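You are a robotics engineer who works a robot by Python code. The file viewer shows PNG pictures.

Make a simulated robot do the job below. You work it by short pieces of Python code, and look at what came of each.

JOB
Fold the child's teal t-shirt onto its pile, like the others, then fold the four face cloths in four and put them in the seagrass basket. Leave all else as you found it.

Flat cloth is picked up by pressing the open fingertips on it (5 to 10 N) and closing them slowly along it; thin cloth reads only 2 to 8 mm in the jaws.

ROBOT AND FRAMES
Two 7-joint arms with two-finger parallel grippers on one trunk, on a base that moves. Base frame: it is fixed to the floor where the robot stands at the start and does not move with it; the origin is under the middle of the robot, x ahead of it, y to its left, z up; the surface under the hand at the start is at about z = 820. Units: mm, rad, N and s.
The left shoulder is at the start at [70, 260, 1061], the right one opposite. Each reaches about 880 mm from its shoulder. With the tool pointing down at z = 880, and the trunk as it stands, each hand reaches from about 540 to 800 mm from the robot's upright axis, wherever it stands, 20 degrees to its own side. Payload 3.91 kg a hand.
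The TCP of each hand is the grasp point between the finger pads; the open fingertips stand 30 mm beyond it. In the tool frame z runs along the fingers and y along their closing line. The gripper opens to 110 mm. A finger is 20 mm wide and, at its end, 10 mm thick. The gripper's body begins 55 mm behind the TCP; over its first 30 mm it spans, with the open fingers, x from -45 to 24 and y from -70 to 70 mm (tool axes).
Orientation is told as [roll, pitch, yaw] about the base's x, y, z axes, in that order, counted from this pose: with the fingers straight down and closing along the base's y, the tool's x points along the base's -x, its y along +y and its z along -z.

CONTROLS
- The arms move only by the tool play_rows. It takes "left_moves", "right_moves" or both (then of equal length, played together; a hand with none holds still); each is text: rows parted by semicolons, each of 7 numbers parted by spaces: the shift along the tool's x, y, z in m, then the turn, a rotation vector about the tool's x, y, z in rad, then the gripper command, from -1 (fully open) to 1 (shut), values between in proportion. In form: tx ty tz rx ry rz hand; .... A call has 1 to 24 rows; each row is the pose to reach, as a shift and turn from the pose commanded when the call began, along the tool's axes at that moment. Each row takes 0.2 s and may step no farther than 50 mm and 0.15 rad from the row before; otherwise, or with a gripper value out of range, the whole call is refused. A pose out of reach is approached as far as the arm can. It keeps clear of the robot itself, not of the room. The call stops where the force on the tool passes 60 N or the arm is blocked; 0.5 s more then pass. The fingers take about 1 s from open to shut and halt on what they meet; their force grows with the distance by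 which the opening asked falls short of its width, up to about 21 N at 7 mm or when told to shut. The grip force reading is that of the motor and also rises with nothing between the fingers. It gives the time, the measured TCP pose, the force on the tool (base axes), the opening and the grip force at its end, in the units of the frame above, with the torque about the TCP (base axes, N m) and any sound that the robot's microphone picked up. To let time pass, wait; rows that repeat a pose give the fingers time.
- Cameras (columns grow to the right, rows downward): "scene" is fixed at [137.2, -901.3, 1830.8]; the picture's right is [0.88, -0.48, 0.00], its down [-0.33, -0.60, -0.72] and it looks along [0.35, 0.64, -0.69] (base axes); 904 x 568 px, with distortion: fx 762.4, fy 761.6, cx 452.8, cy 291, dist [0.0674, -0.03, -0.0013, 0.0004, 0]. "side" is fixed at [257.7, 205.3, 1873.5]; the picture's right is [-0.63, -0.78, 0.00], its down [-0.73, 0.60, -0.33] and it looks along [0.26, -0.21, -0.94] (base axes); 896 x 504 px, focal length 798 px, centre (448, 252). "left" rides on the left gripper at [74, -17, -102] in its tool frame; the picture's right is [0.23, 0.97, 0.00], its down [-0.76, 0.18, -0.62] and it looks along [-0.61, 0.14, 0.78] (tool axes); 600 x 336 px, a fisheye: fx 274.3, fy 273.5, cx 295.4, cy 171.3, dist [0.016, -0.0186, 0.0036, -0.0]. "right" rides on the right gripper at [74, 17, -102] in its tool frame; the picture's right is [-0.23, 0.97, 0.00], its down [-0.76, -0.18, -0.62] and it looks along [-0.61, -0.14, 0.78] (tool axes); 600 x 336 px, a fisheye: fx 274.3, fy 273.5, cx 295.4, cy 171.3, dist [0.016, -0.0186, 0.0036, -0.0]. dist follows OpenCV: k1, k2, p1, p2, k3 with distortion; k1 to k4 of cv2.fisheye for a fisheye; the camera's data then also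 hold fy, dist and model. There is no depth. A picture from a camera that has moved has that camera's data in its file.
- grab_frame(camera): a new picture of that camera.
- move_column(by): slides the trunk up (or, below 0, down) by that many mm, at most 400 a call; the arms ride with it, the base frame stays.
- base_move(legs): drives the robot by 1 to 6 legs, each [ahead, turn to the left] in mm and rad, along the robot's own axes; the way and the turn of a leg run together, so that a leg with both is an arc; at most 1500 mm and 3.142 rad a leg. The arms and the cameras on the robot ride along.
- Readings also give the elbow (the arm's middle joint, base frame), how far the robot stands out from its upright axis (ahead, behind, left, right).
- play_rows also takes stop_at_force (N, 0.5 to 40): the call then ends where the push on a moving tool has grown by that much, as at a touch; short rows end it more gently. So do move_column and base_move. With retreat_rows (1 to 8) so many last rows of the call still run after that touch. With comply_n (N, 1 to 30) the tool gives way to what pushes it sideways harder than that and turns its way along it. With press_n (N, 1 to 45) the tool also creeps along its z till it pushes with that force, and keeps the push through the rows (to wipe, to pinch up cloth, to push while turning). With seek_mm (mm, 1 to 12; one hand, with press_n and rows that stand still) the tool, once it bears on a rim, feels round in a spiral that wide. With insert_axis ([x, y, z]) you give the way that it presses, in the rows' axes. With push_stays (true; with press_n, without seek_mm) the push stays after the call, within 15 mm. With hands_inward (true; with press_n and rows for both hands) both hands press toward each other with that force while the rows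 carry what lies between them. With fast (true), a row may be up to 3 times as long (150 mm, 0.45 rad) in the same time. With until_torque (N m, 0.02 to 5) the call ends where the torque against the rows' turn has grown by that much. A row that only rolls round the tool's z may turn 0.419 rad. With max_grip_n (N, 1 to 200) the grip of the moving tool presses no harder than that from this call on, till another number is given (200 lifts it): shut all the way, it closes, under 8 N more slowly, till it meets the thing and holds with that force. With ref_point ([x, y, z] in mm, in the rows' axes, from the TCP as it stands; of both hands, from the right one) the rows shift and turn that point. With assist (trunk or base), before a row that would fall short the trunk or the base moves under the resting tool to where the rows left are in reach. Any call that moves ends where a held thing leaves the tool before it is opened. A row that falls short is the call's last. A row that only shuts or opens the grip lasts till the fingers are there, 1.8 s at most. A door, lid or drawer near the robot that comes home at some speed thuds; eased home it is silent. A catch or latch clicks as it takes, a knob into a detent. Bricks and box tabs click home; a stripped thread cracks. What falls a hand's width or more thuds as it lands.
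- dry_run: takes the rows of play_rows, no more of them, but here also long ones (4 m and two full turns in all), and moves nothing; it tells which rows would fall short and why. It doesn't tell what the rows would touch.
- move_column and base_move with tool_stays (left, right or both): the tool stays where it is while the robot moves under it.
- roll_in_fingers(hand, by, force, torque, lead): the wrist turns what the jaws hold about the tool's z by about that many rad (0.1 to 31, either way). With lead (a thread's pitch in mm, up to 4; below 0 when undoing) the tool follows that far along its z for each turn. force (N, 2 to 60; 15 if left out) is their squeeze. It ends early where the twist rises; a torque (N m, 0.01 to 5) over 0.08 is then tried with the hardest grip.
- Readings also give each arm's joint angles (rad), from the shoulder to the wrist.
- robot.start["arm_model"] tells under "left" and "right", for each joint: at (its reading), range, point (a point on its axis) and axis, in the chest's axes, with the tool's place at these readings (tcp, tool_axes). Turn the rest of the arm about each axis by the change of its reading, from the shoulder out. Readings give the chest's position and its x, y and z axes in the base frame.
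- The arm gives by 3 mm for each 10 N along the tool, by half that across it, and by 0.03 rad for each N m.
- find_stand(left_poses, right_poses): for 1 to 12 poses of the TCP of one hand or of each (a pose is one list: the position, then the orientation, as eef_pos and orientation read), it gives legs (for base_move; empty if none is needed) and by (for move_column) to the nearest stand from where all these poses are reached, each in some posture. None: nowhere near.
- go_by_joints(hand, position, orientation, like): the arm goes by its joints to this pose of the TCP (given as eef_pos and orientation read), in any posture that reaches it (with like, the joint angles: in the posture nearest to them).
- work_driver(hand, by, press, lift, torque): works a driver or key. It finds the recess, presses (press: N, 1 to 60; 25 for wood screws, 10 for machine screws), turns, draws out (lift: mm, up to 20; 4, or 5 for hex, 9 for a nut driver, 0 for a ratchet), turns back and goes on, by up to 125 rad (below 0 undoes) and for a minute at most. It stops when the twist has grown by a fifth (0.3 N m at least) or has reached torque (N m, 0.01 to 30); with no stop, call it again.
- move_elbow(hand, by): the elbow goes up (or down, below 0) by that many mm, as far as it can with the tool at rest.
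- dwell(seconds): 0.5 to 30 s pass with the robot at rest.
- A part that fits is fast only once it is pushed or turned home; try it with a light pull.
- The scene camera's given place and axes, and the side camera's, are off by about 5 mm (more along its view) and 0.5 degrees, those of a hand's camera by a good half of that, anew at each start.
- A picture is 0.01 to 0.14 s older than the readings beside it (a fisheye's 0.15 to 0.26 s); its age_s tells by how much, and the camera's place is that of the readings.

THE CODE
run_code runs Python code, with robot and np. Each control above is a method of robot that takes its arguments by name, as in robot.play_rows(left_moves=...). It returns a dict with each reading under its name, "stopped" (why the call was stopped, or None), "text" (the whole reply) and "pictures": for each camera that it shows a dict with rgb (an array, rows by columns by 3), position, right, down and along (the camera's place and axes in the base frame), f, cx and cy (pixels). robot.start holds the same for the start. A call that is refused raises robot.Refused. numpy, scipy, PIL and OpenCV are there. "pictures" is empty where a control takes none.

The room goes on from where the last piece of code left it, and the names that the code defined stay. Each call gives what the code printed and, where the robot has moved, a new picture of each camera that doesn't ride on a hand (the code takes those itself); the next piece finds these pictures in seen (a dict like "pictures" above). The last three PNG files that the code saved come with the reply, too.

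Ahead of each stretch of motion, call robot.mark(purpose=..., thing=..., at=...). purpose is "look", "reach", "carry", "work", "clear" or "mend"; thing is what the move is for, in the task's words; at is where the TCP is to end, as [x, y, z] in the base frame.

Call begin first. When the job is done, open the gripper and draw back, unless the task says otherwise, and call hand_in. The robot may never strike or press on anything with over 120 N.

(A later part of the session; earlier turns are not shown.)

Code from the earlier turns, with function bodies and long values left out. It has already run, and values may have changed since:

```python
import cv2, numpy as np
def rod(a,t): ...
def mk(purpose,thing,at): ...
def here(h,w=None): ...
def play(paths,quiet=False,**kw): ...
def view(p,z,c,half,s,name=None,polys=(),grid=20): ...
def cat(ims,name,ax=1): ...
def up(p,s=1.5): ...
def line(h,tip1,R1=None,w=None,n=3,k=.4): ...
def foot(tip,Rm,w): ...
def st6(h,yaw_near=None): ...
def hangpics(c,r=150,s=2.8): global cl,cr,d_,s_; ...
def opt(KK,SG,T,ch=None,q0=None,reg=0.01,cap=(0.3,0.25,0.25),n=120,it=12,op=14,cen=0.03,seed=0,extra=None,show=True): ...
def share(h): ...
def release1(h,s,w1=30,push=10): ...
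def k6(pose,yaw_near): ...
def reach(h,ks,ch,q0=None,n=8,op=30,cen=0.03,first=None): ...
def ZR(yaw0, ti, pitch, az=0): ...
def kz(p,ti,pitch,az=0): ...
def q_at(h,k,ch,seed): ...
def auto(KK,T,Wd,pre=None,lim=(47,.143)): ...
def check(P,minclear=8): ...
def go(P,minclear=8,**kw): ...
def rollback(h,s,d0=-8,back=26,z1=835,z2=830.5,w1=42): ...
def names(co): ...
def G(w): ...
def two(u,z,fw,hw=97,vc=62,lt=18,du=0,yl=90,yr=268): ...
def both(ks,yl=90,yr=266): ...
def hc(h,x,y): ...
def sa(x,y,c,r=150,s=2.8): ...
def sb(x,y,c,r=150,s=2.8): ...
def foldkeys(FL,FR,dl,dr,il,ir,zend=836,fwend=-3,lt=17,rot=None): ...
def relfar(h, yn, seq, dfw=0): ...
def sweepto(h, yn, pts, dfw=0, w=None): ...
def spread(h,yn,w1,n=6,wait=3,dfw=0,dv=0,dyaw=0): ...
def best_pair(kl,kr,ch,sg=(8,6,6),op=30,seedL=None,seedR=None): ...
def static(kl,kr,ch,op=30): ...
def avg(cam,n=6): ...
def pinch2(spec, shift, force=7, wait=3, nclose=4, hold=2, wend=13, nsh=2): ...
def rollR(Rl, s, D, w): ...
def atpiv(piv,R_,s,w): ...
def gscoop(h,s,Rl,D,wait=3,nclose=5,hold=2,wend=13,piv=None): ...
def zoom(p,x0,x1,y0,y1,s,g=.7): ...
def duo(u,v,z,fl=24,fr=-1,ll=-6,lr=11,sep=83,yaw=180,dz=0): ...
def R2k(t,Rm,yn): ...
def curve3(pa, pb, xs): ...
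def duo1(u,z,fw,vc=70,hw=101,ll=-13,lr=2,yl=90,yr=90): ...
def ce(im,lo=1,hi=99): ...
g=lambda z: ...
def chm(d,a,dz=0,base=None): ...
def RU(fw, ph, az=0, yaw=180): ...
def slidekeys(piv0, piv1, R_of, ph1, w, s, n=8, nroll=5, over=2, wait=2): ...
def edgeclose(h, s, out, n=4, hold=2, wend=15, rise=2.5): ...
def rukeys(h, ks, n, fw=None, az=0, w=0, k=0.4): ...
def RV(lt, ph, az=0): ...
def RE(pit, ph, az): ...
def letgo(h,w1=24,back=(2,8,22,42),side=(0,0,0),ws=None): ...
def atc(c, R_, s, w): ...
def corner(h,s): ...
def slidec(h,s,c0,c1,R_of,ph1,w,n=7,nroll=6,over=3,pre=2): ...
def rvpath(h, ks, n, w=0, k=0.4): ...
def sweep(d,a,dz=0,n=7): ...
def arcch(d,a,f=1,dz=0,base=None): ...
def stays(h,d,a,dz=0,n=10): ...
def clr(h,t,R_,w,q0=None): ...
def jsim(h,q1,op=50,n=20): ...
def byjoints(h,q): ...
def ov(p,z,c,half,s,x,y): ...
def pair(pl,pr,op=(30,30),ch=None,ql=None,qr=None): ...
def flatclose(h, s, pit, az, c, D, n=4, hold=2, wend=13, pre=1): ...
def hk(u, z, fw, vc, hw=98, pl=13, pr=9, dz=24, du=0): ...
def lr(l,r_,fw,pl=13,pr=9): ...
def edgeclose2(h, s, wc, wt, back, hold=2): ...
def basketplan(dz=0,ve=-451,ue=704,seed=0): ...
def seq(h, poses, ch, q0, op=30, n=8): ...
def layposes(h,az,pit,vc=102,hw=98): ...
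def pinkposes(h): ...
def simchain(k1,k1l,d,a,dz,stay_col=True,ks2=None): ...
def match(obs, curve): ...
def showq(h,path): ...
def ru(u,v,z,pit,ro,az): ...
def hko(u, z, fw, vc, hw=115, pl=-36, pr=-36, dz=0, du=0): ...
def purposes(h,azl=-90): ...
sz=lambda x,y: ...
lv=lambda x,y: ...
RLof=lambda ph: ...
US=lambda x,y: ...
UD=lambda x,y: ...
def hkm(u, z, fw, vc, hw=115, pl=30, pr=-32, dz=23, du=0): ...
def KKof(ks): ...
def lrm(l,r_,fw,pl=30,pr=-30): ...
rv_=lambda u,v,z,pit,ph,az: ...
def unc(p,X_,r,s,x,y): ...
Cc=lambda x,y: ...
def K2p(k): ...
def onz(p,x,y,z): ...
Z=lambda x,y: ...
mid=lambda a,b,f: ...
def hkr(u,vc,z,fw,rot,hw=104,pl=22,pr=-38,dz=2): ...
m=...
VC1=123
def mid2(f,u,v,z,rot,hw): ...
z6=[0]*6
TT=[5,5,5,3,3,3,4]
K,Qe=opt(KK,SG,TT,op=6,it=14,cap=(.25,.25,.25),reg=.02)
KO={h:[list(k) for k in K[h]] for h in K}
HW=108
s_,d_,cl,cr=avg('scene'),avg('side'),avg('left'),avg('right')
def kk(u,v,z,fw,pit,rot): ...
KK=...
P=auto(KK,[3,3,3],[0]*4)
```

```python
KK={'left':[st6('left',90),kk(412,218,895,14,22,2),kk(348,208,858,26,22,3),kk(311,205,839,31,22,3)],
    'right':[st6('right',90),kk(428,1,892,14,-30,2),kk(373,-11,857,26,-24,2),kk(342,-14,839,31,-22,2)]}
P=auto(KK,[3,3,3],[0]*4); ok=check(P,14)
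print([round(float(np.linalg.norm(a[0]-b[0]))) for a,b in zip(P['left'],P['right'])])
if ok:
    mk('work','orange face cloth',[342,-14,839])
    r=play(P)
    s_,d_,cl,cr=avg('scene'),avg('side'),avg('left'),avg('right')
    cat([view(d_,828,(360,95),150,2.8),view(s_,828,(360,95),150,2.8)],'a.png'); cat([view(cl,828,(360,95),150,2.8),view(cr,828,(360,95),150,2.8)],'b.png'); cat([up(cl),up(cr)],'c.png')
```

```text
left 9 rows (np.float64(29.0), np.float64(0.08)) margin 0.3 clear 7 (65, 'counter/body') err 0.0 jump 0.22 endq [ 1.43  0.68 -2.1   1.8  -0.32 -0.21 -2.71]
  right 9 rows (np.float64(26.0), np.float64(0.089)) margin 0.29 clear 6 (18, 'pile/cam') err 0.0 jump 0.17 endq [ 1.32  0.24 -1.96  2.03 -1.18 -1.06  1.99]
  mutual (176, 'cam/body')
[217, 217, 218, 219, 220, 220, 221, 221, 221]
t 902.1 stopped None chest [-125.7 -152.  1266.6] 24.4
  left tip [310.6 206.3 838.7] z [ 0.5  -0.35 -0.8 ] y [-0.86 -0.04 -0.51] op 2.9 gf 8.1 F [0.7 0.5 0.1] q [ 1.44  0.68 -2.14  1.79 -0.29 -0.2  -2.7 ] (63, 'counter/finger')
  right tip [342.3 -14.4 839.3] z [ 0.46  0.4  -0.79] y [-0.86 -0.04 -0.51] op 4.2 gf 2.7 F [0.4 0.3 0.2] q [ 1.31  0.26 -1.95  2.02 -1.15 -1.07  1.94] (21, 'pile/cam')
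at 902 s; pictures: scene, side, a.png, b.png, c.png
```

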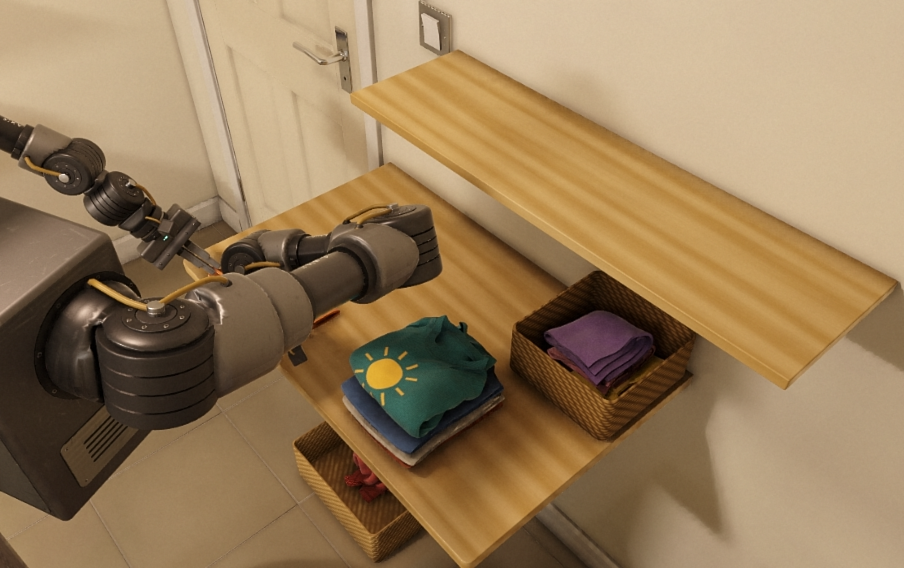

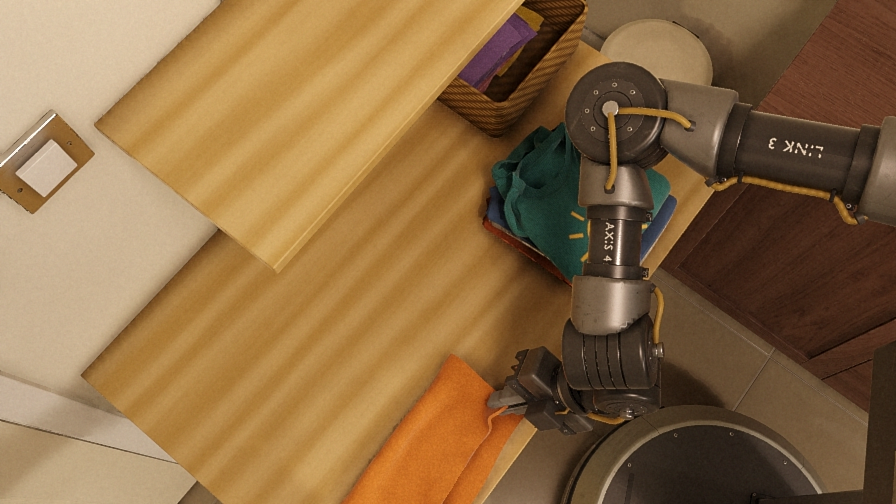

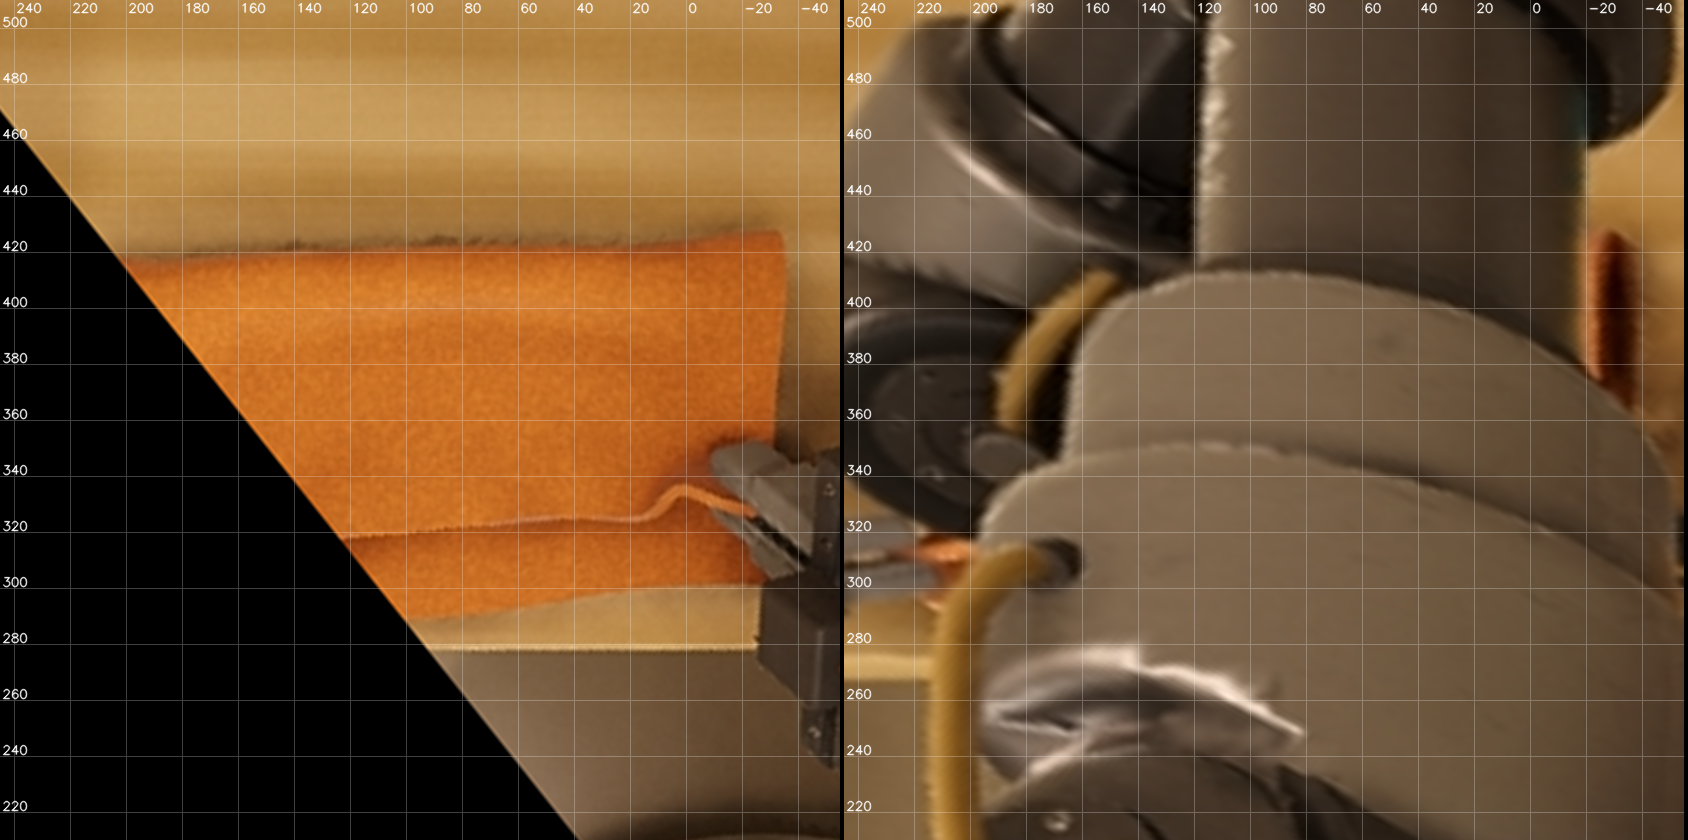

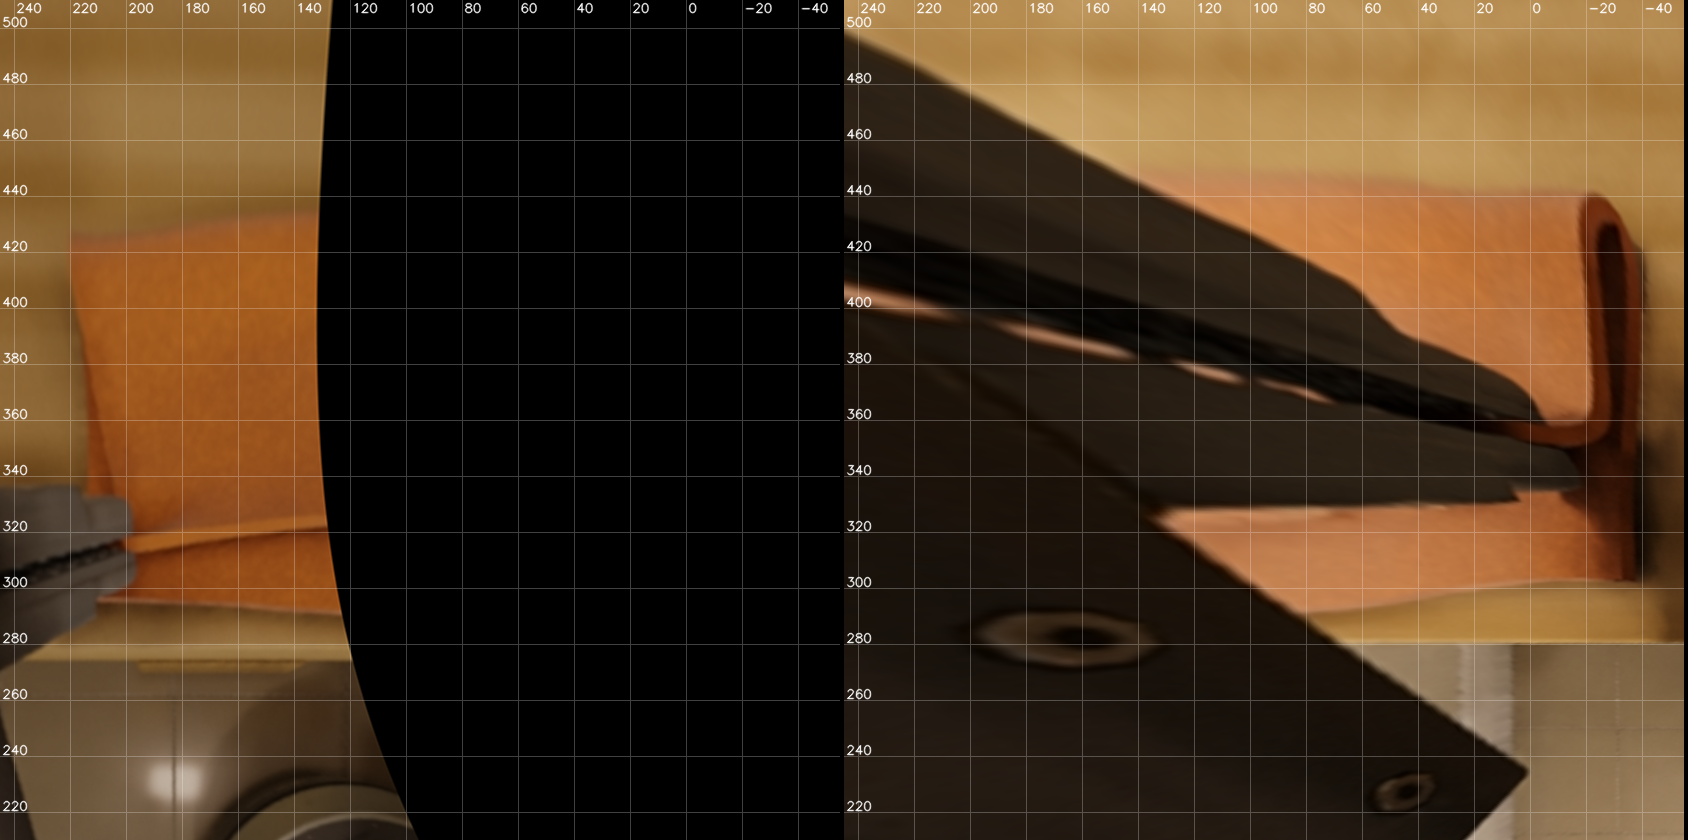

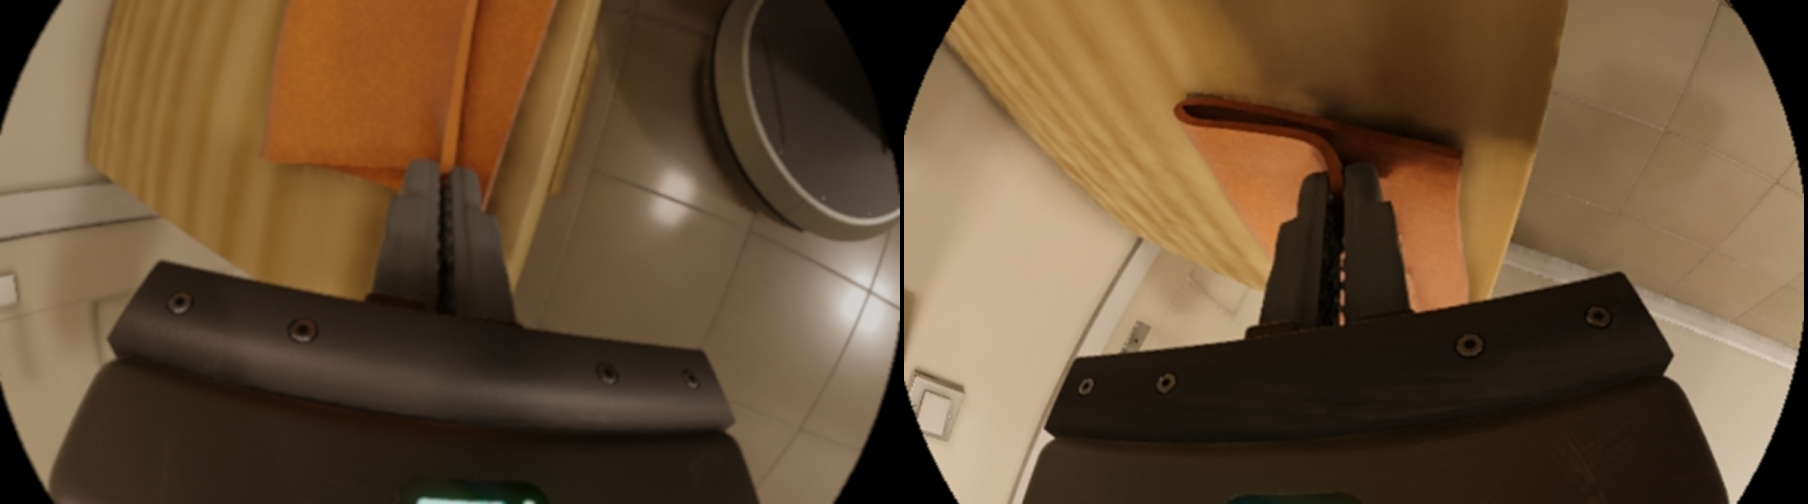

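```python
P={}
for h,du in (('left',-6),('right',-10)):
    t,Rm,w=here(h); o=np.array([du,0,0.])
    P[h]=[(t+o*.6,Rm,0),(t+o,Rm,0)]+[(a+o,b,c) for a,b,c in letgo(h)]
mk('work','orange face cloth',P['right'][1][0])
r=go(P,12)
s_,d_,cl,cr=avg('scene'),avg('side'),avg('left'),avg('right')
cat([view(d_,828,(360,95),150,2.8),view(cl,828,(360,95),150,2.8)],'a.png'); cat([up(cl),up(cr)],'c.png')
```

```text
left 6 rows (np.float64(20.0), np.float64(0.0)) margin 0.3 clear 0 (59, 'counter/finger') err 0.0 jump 0.05 endq [ 1.52  0.78 -2.14  1.92 -0.34 -0.21 -2.69]
  right 6 rows (np.float64(20.0), np.float64(0.0)) margin 0.04 clear 0 (24, 'pile/cam') err 0.0 jump 0.23 endq [ 1.47  0.07 -2.11  2.2  -1.42 -1.02  2.52]
  mutual (177, 'cam/body')
t 903.8 stopped None chest [-126.2 -151.7 1266.4] 24.4
  left tip [282.7 220.8 872.2] z [ 0.5  -0.35 -0.79] y [-0.86 -0.04 -0.52] op 23.8 gf 0.0 F [0.5 0.9 0.2] q [ 1.52  0.78 -2.14  1.92 -0.33 -0.22 -2.69] (98, 'counter/finger')
  right tip [312.2 -30.2 872.6] z [ 0.46  0.4  -0.79] y [-0.86 -0.04 -0.51] op 23.9 gf 0.1 F [0.5 0.2 0.1] q [ 1.48  0.06 -2.13  2.2  -1.4  -1.02  2.52] (36, 'pile/cam')
at 904 s; pictures: scene, side, a.png, c.png
```

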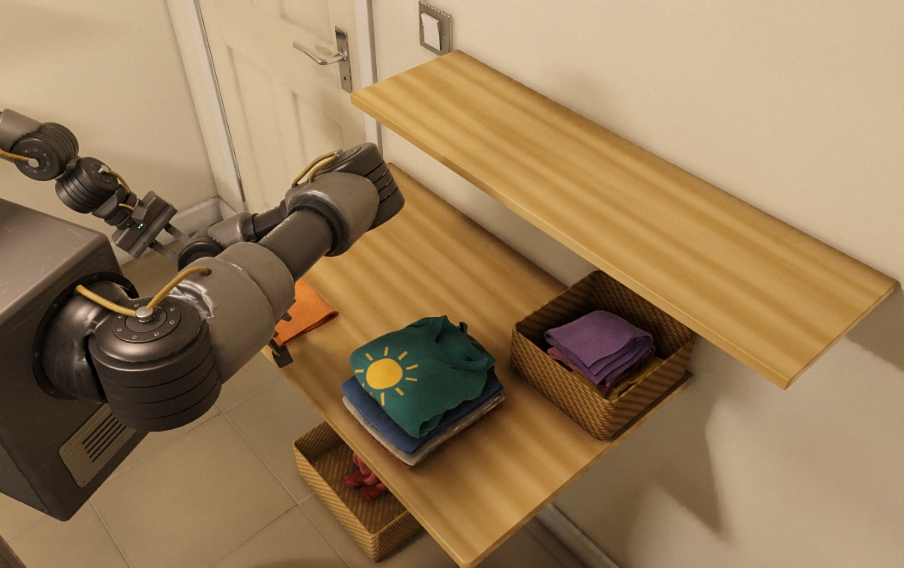

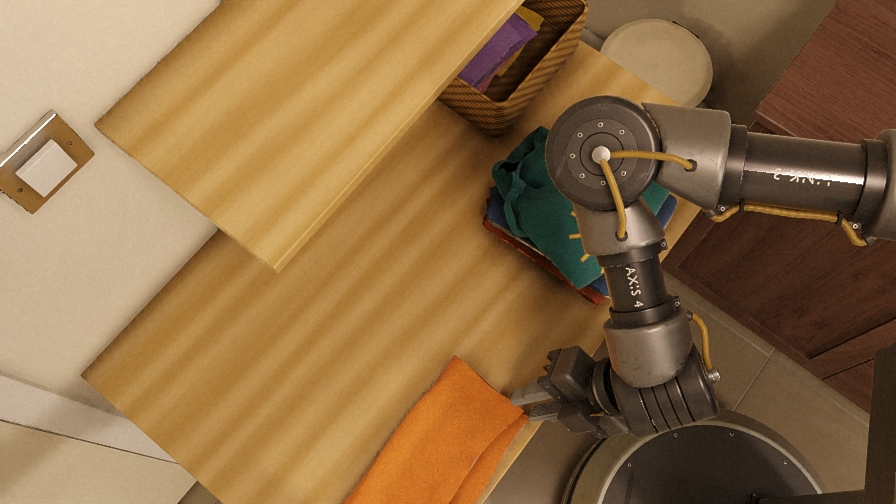

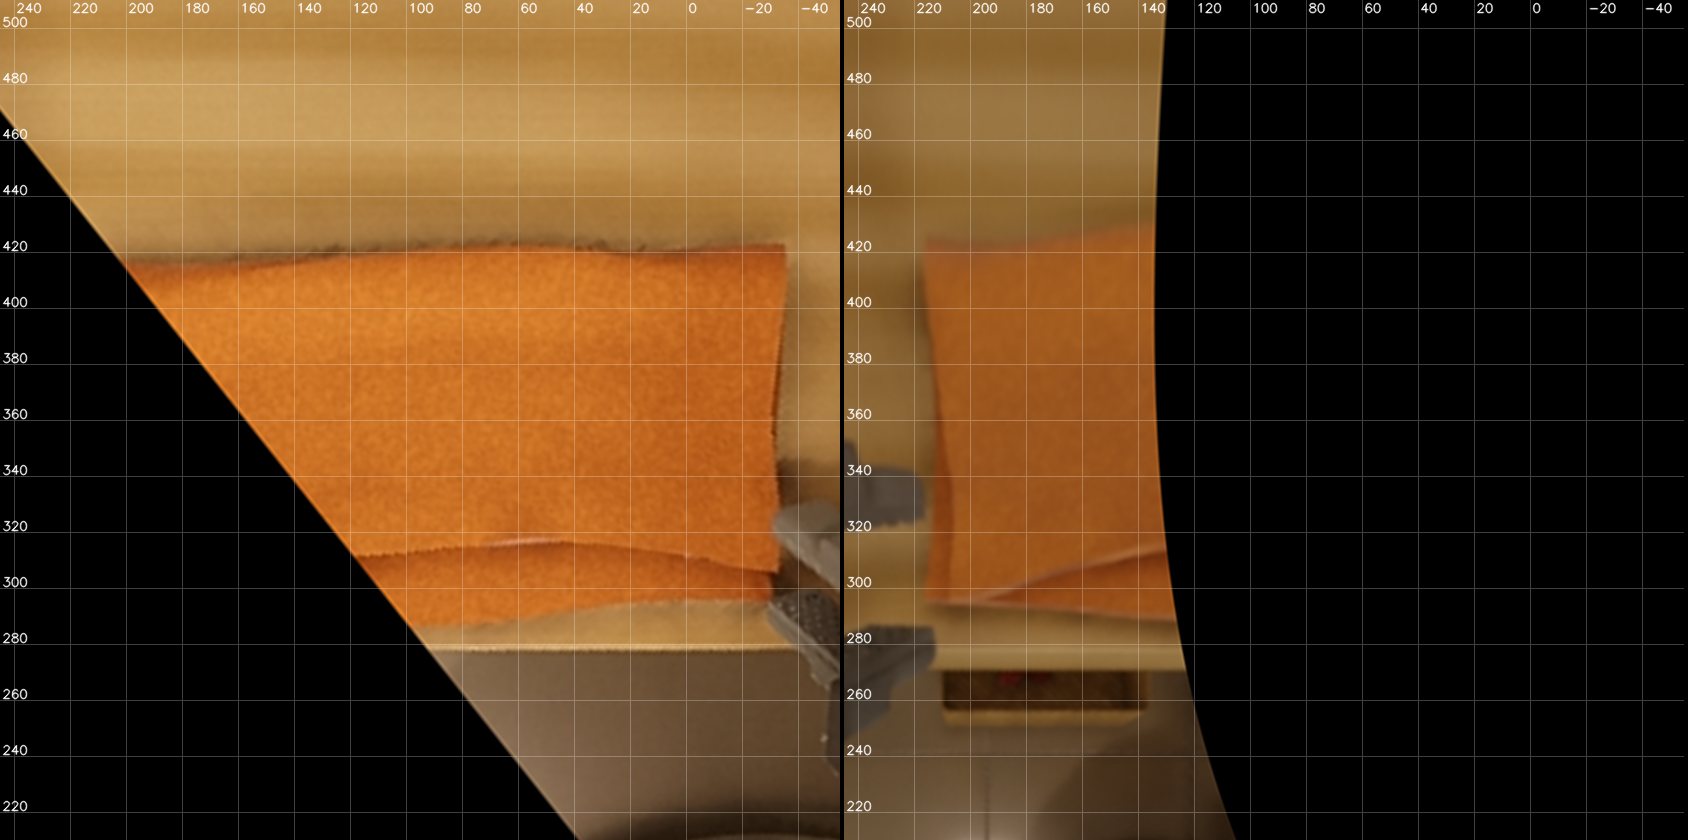

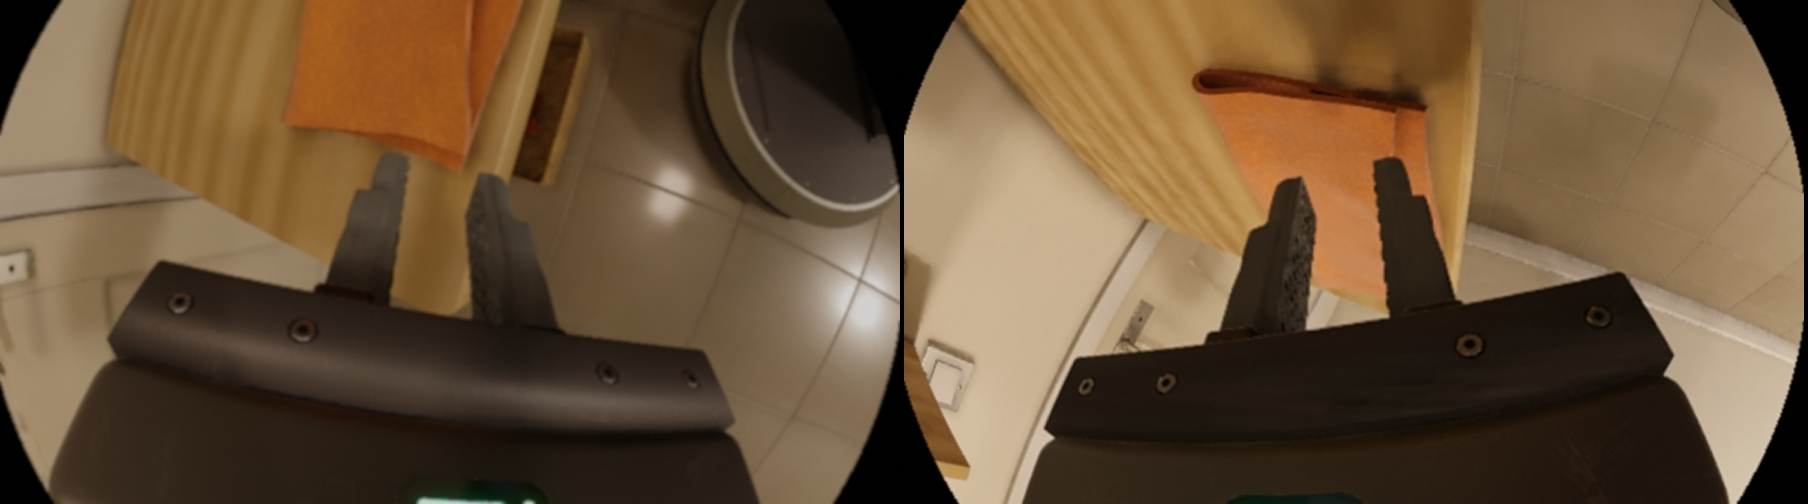

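```python
FW2=20; U2=356; END=212
R2=RU(FW2,0,0); t2=atc([U2,END-32,862],R2,1,46); kl=list(R2k(t2,R2,180)); print(np.round(kl))
l0=st6('left',90); r0=st6('right',90); kr=[412,-150,990,200,22,26]
KK={'left':[l0,[312,218,885]+m(l0[3:],kl[3:],.45),kl],'right':[r0,[355,-75,940]+m(r0[3:],kr[3:],.45),kr]}
SG={'left':[z6,[5,5,4,6,6,6],z6],'right':[z6,[12,12,8,8,8,8],[6,6,5,5,5,5]]}
K,Qe=opt(KK,SG,[6,7],op=46,it=10)
P=auto(K,[6,7],{'left':[24,36,46],'right':[24,40,59]}); ok=check(P,15)
if ok:
    mk('reach','orange face cloth',atc([U2,END-32,828],R2,1,46))
    r=go(P)
    s_,d_,cl,cr=avg('scene'),avg('side'),avg('left'),avg('right')
    cat([view(cl,828,(360,150),110,3.6,polys=foot(atc([U2,END-32,828],R2,1,46),R2,46)),view(cr,828,(360,95),150,2.64)],'a.png'); cat([up(cl),up(cr)],'c.png')
```

```text
[365. 203. 865. 180.  20.   0.]
score -0.0 [[0.88 1.12 0.33 0.3  2.08]]
left [[283, 221, 872, 87, 32, -24], [312, 219, 885, 129, 27, -13], [365, 203, 865, 180, 20, 0]] endq [ 1.51  0.36 -1.92  1.61 -0.95 -0.32 -0.8 ]
right [[312, -30, 873, 99, 30, 27], [357, -72, 939, 144, 22, 28], [413, -151, 989, 200, 21, 26]] endq [ 1.76  0.84 -1.93  2.34 -0.99 -0.51 -0.12]
  left 14 rows (np.float64(9.7), np.float64(0.127)) margin 0.44 clear 13 (101, 'counter/finger') err 0.0 jump 0.16 endq [ 1.51  0.37 -1.92  1.61 -0.95 -0.33 -0.8 ]
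  right 14 rows (np.float64(16.9), np.float64(0.129)) margin 0.17 clear 0 (30, 'pile/cam') err 0.0 jump 0.27 endq [ 1.77  0.84 -1.94  2.34 -0.98 -0.51 -0.12]
  mutual (208, 'cam/body')
  left 14 rows (np.float64(9.7), np.float64(0.127)) margin 0.44 clear 13 (101, 'counter/finger') err 0.0 jump 0.16 endq [ 1.51  0.37 -1.92  1.61 -0.95 -0.33 -0.8 ]
  right 14 rows (np.float64(16.9), np.float64(0.129)) margin 0.17 clear 0 (30, 'pile/cam') err 0.0 jump 0.27 endq [ 1.77  0.84 -1.94  2.34 -0.98 -0.51 -0.12]
  mutual (208, 'cam/body')
t 907.3 stopped None chest [-125.8 -151.7 1267.8] 24.4
  left tip [365.8 203.  865.7] z [ 0.34 -0.   -0.94] y [-0. -1. -0.] op 46.8 gf 0.0 F [0.1 0.4 0.1] q [ 1.51  0.36 -1.92  1.61 -0.95 -0.32 -0.8 ] (101, 'counter/finger')
  right tip [ 413.  -151.2  989.5] z [ 0.32  0.41 -0.85] y [ 0.39 -0.88 -0.28] op 59.5 gf 0.1 F [0.5 0.3 0.2] q [ 1.77  0.84 -1.95  2.34 -0.98 -0.5  -0.12] (88, 'shelf/cam')
at 907 s; pictures: scene, side, a.png, c.png
```

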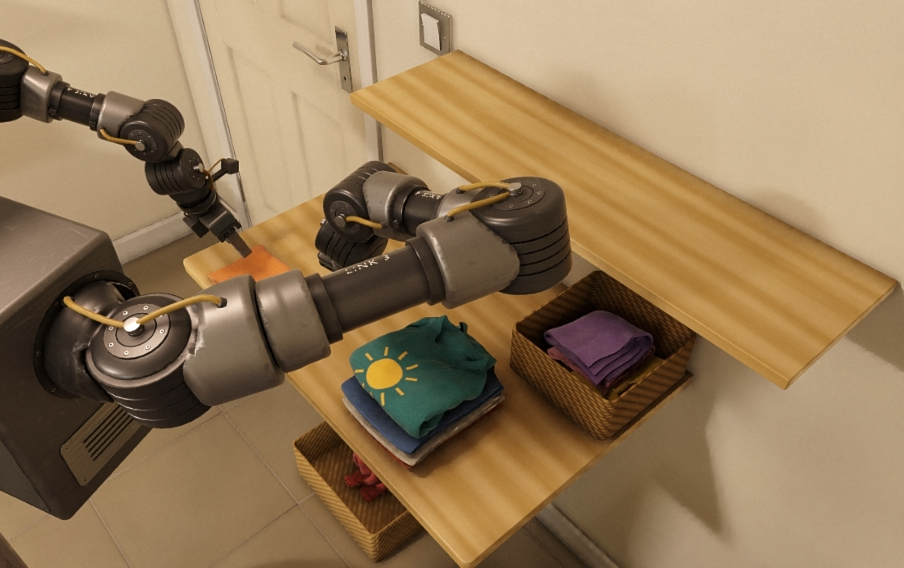

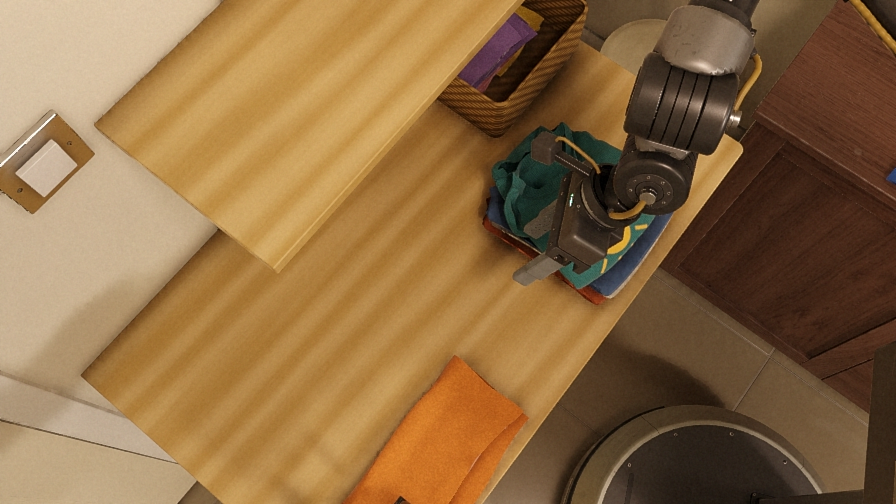

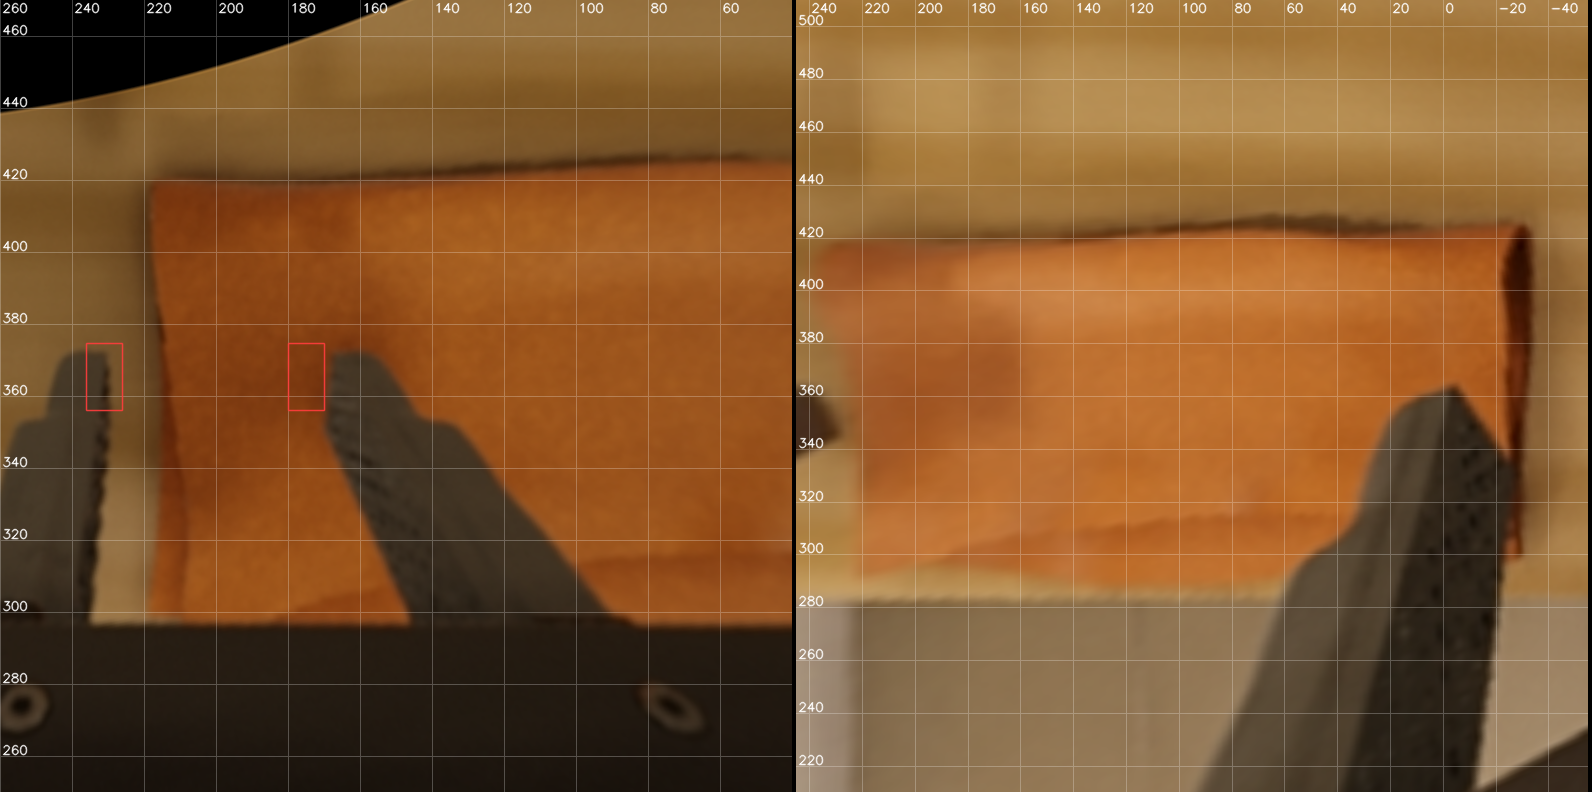

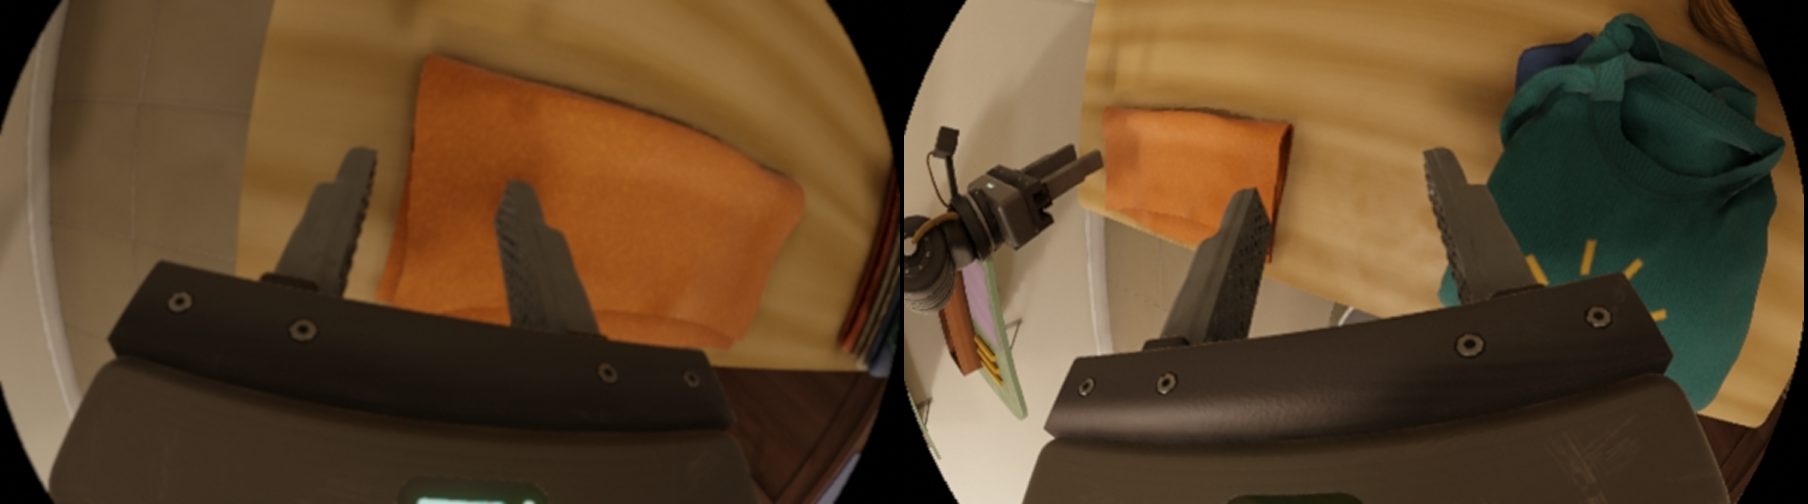

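```python
END=213
r=go({'left':line('left',atc([U2,END-32,832],R2,1,46),R2,46,n=2)})
p=slidec('left',+1,[U2,END-32,829],[U2+3,290,827.5],lambda ph:RU(FW2,ph,0),-39,46,n=6,nroll=5,over=2,pre=1)
for t,Rm,w in p: print((t-Rm[:,1]*w/2).round(0),(t+Rm[:,1]*w/2).round(0))
r=go({'left':p},press_n=3); print(corner('left',1))
s_,d_,cl,cr=avg('scene'),avg('side'),avg('left'),avg('right')
cat([view(cl,828,(360,200),150,2.8),view(cr,828,(360,200),150,2.8)],'a.png'); cat([up(cl),up(cr)],'c.png')
```

```text
left 2 rows (np.float64(15.2), np.float64(0.001)) margin 0.55 clear 1 (71, 'counter/finger') err 0.0 jump 0.03 endq [ 1.45  0.35 -1.95  1.56 -0.89 -0.35 -0.85]
  mutual (279, 'w6/body')
t 908.2 stopped None chest [-125.9 -151.9 1267.9] 24.4
  left tip [365.5 203.8 835.9] z [ 0.34 -0.01 -0.94] y [-0. -1.  0.] op 46.8 gf 0.0 F [ 0.  -0.3  0. ] q [ 1.45  0.36 -1.94  1.56 -0.89 -0.35 -0.86] (71, 'counter/finger')
  right tip [ 412.8 -151.2  989.5] z [ 0.32  0.41 -0.85] y [ 0.39 -0.88 -0.28] op 59.5 gf 0.1 F [0.5 0.3 0.2] q [ 1.77  0.84 -1.95  2.34 -0.98 -0.5  -0.12] (88, 'shelf/cam')
[365. 227. 832.] [365. 181. 832.]
[365. 227. 832.] [365. 181. 832.]
[366. 240. 832.] [366. 194. 832.]
[366. 259. 832.] [366. 213. 832.]
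[367. 282. 832.] [367. 236. 832.]
[368. 304. 831.] [368. 258. 831.]
[368. 323. 825.] [368. 277. 831.]
[368. 335. 818.] [368. 291. 831.]
[368. 334. 812.] [368. 291. 831.]
[368. 331. 807.] [368. 292. 830.]
[368. 328. 801.] [368. 292. 830.]
  left 11 rows (np.float64(23.5), np.float64(0.136)) margin 0.58 clear 10 (64, 'counter/finger') err 0.0 jump 0.2 endq [ 1.27  0.53 -1.86  0.89 -0.61  0.69 -1.28]
  mutual (282, 'w6/body')
t 911.0 stopped None chest [-125.9 -152.2 1267.8] 24.4
  left tip [368.9 310.8 814. ] z [ 0.34 -0.59 -0.73] y [ 0.   -0.78  0.63] op 47.1 gf 0.0 F [1.5 1.8 2.6] q [ 1.26  0.52 -1.85  0.88 -0.62  0.69 -1.29] (62, 'counter/finger')
  right tip [ 412.7 -151.3  989.5] z [ 0.32  0.41 -0.85] y [ 0.39 -0.88 -0.28] op 59.5 gf 0.0 F [0.6 0.3 0.3] q [ 1.77  0.84 -1.95  2.34 -0.98 -0.5  -0.12] (88, 'shelf/cam')
[359.52 290.38 826.25]
at 911 s; pictures: scene, side, a.png, c.png
```

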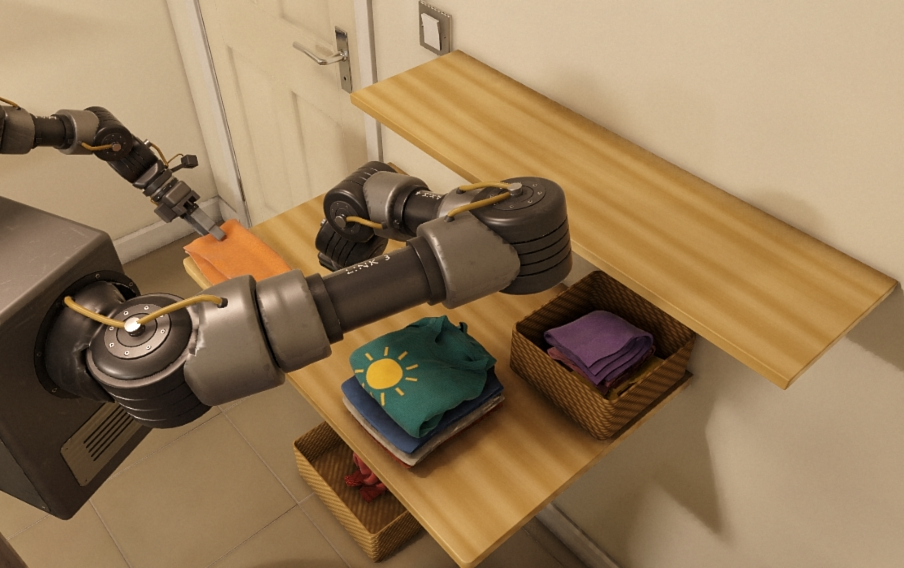

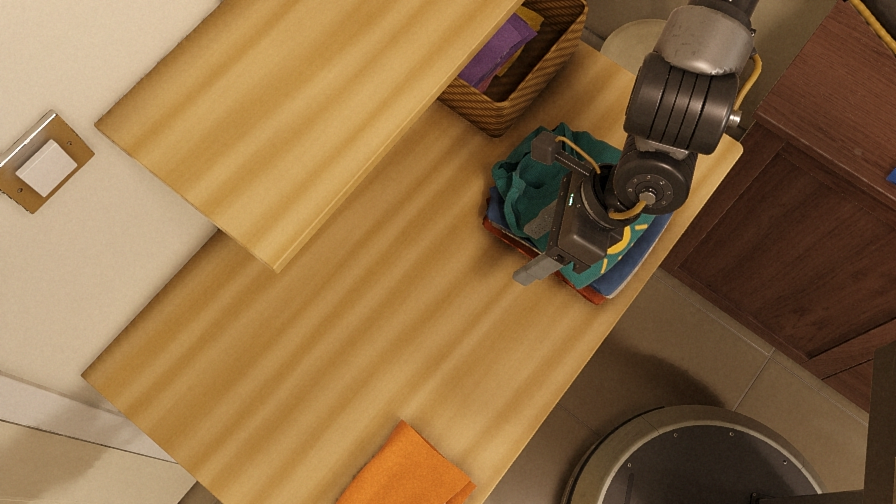

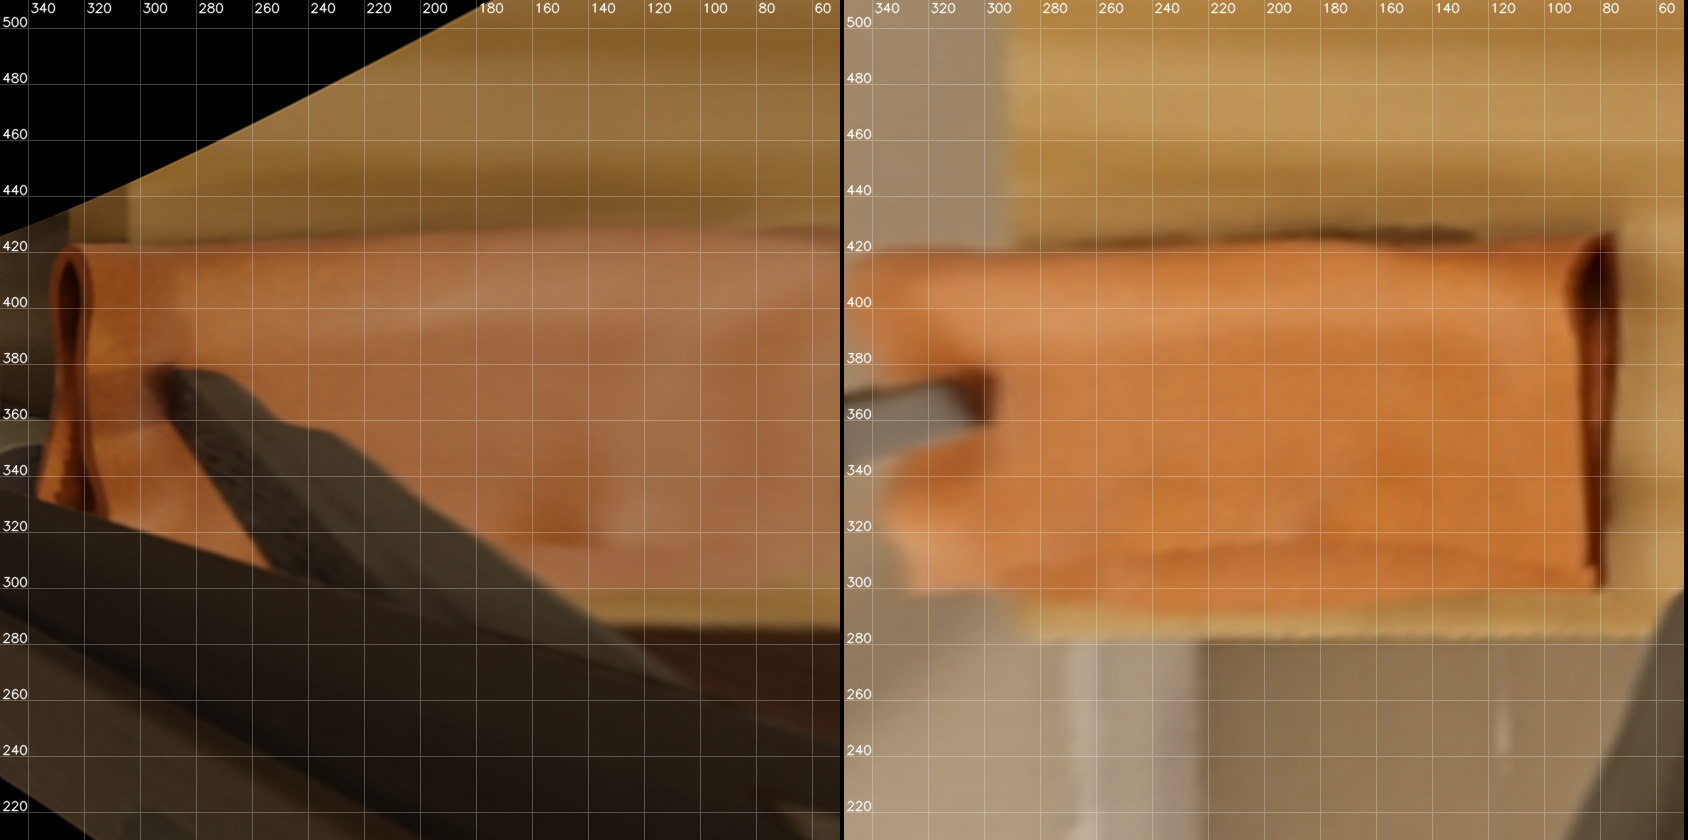

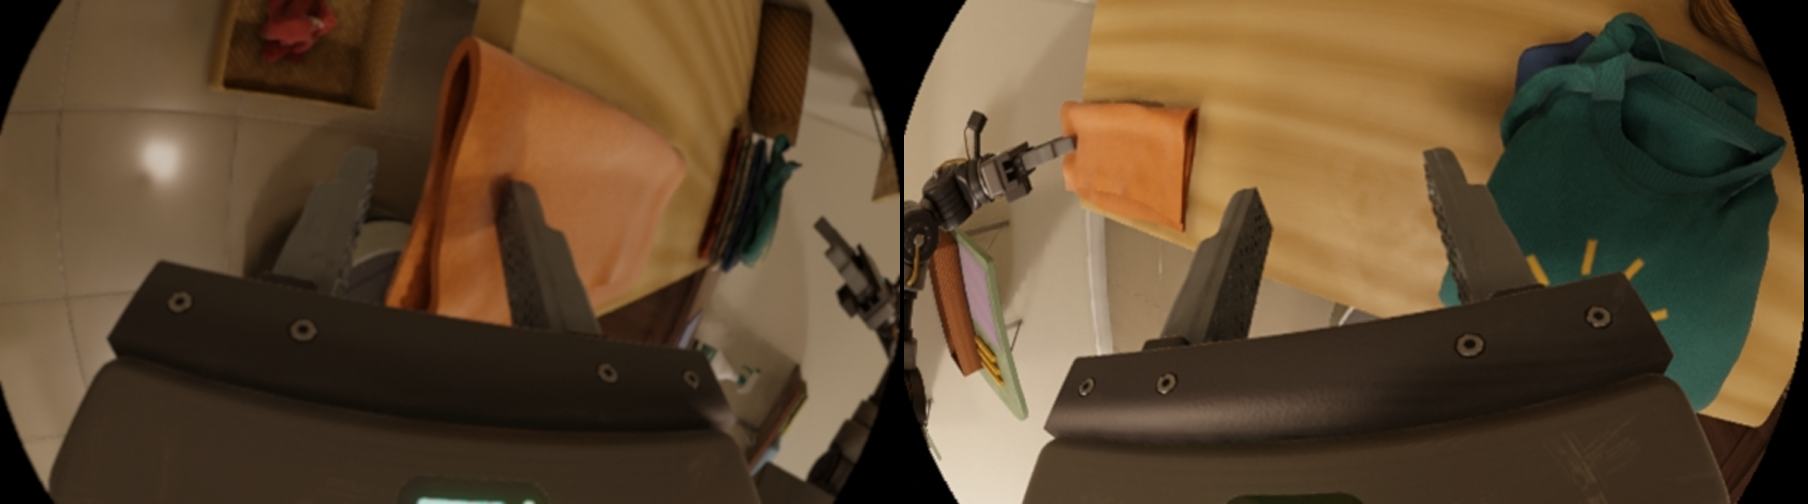

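```python
r=play({'left':edgeclose2('left',+1,28,6,8)})
s_,d_,cl,cr=avg('scene'),avg('side'),avg('left'),avg('right')
cat([view(d_,828,(360,110),90,4.5),view(cr,828,(360,200),150,2.7)],'a.png'); cat([up(cl),up(cr)],'c.png')
```

```text
t 912.5 stopped None chest [-125.8 -152.2 1267.8] 24.4
  left tip [366.1 299.2 832. ] z [ 0.34 -0.59 -0.73] y [ 0.   -0.78  0.63] op 6.9 gf 7.9 F [1.2 1.7 0.5] q [ 1.28  0.56 -1.82  1.   -0.65  0.61 -1.25] (67, 'counter/finger')
  right tip [ 412.8 -151.4  989.5] z [ 0.32  0.41 -0.85] y [ 0.39 -0.88 -0.28] op 59.5 gf 0.0 F [0.5 0.2 0.1] q [ 1.77  0.84 -1.95  2.34 -0.98 -0.5  -0.12] (88, 'shelf/cam')
at 913 s; pictures: scene, side, a.png, c.png
```

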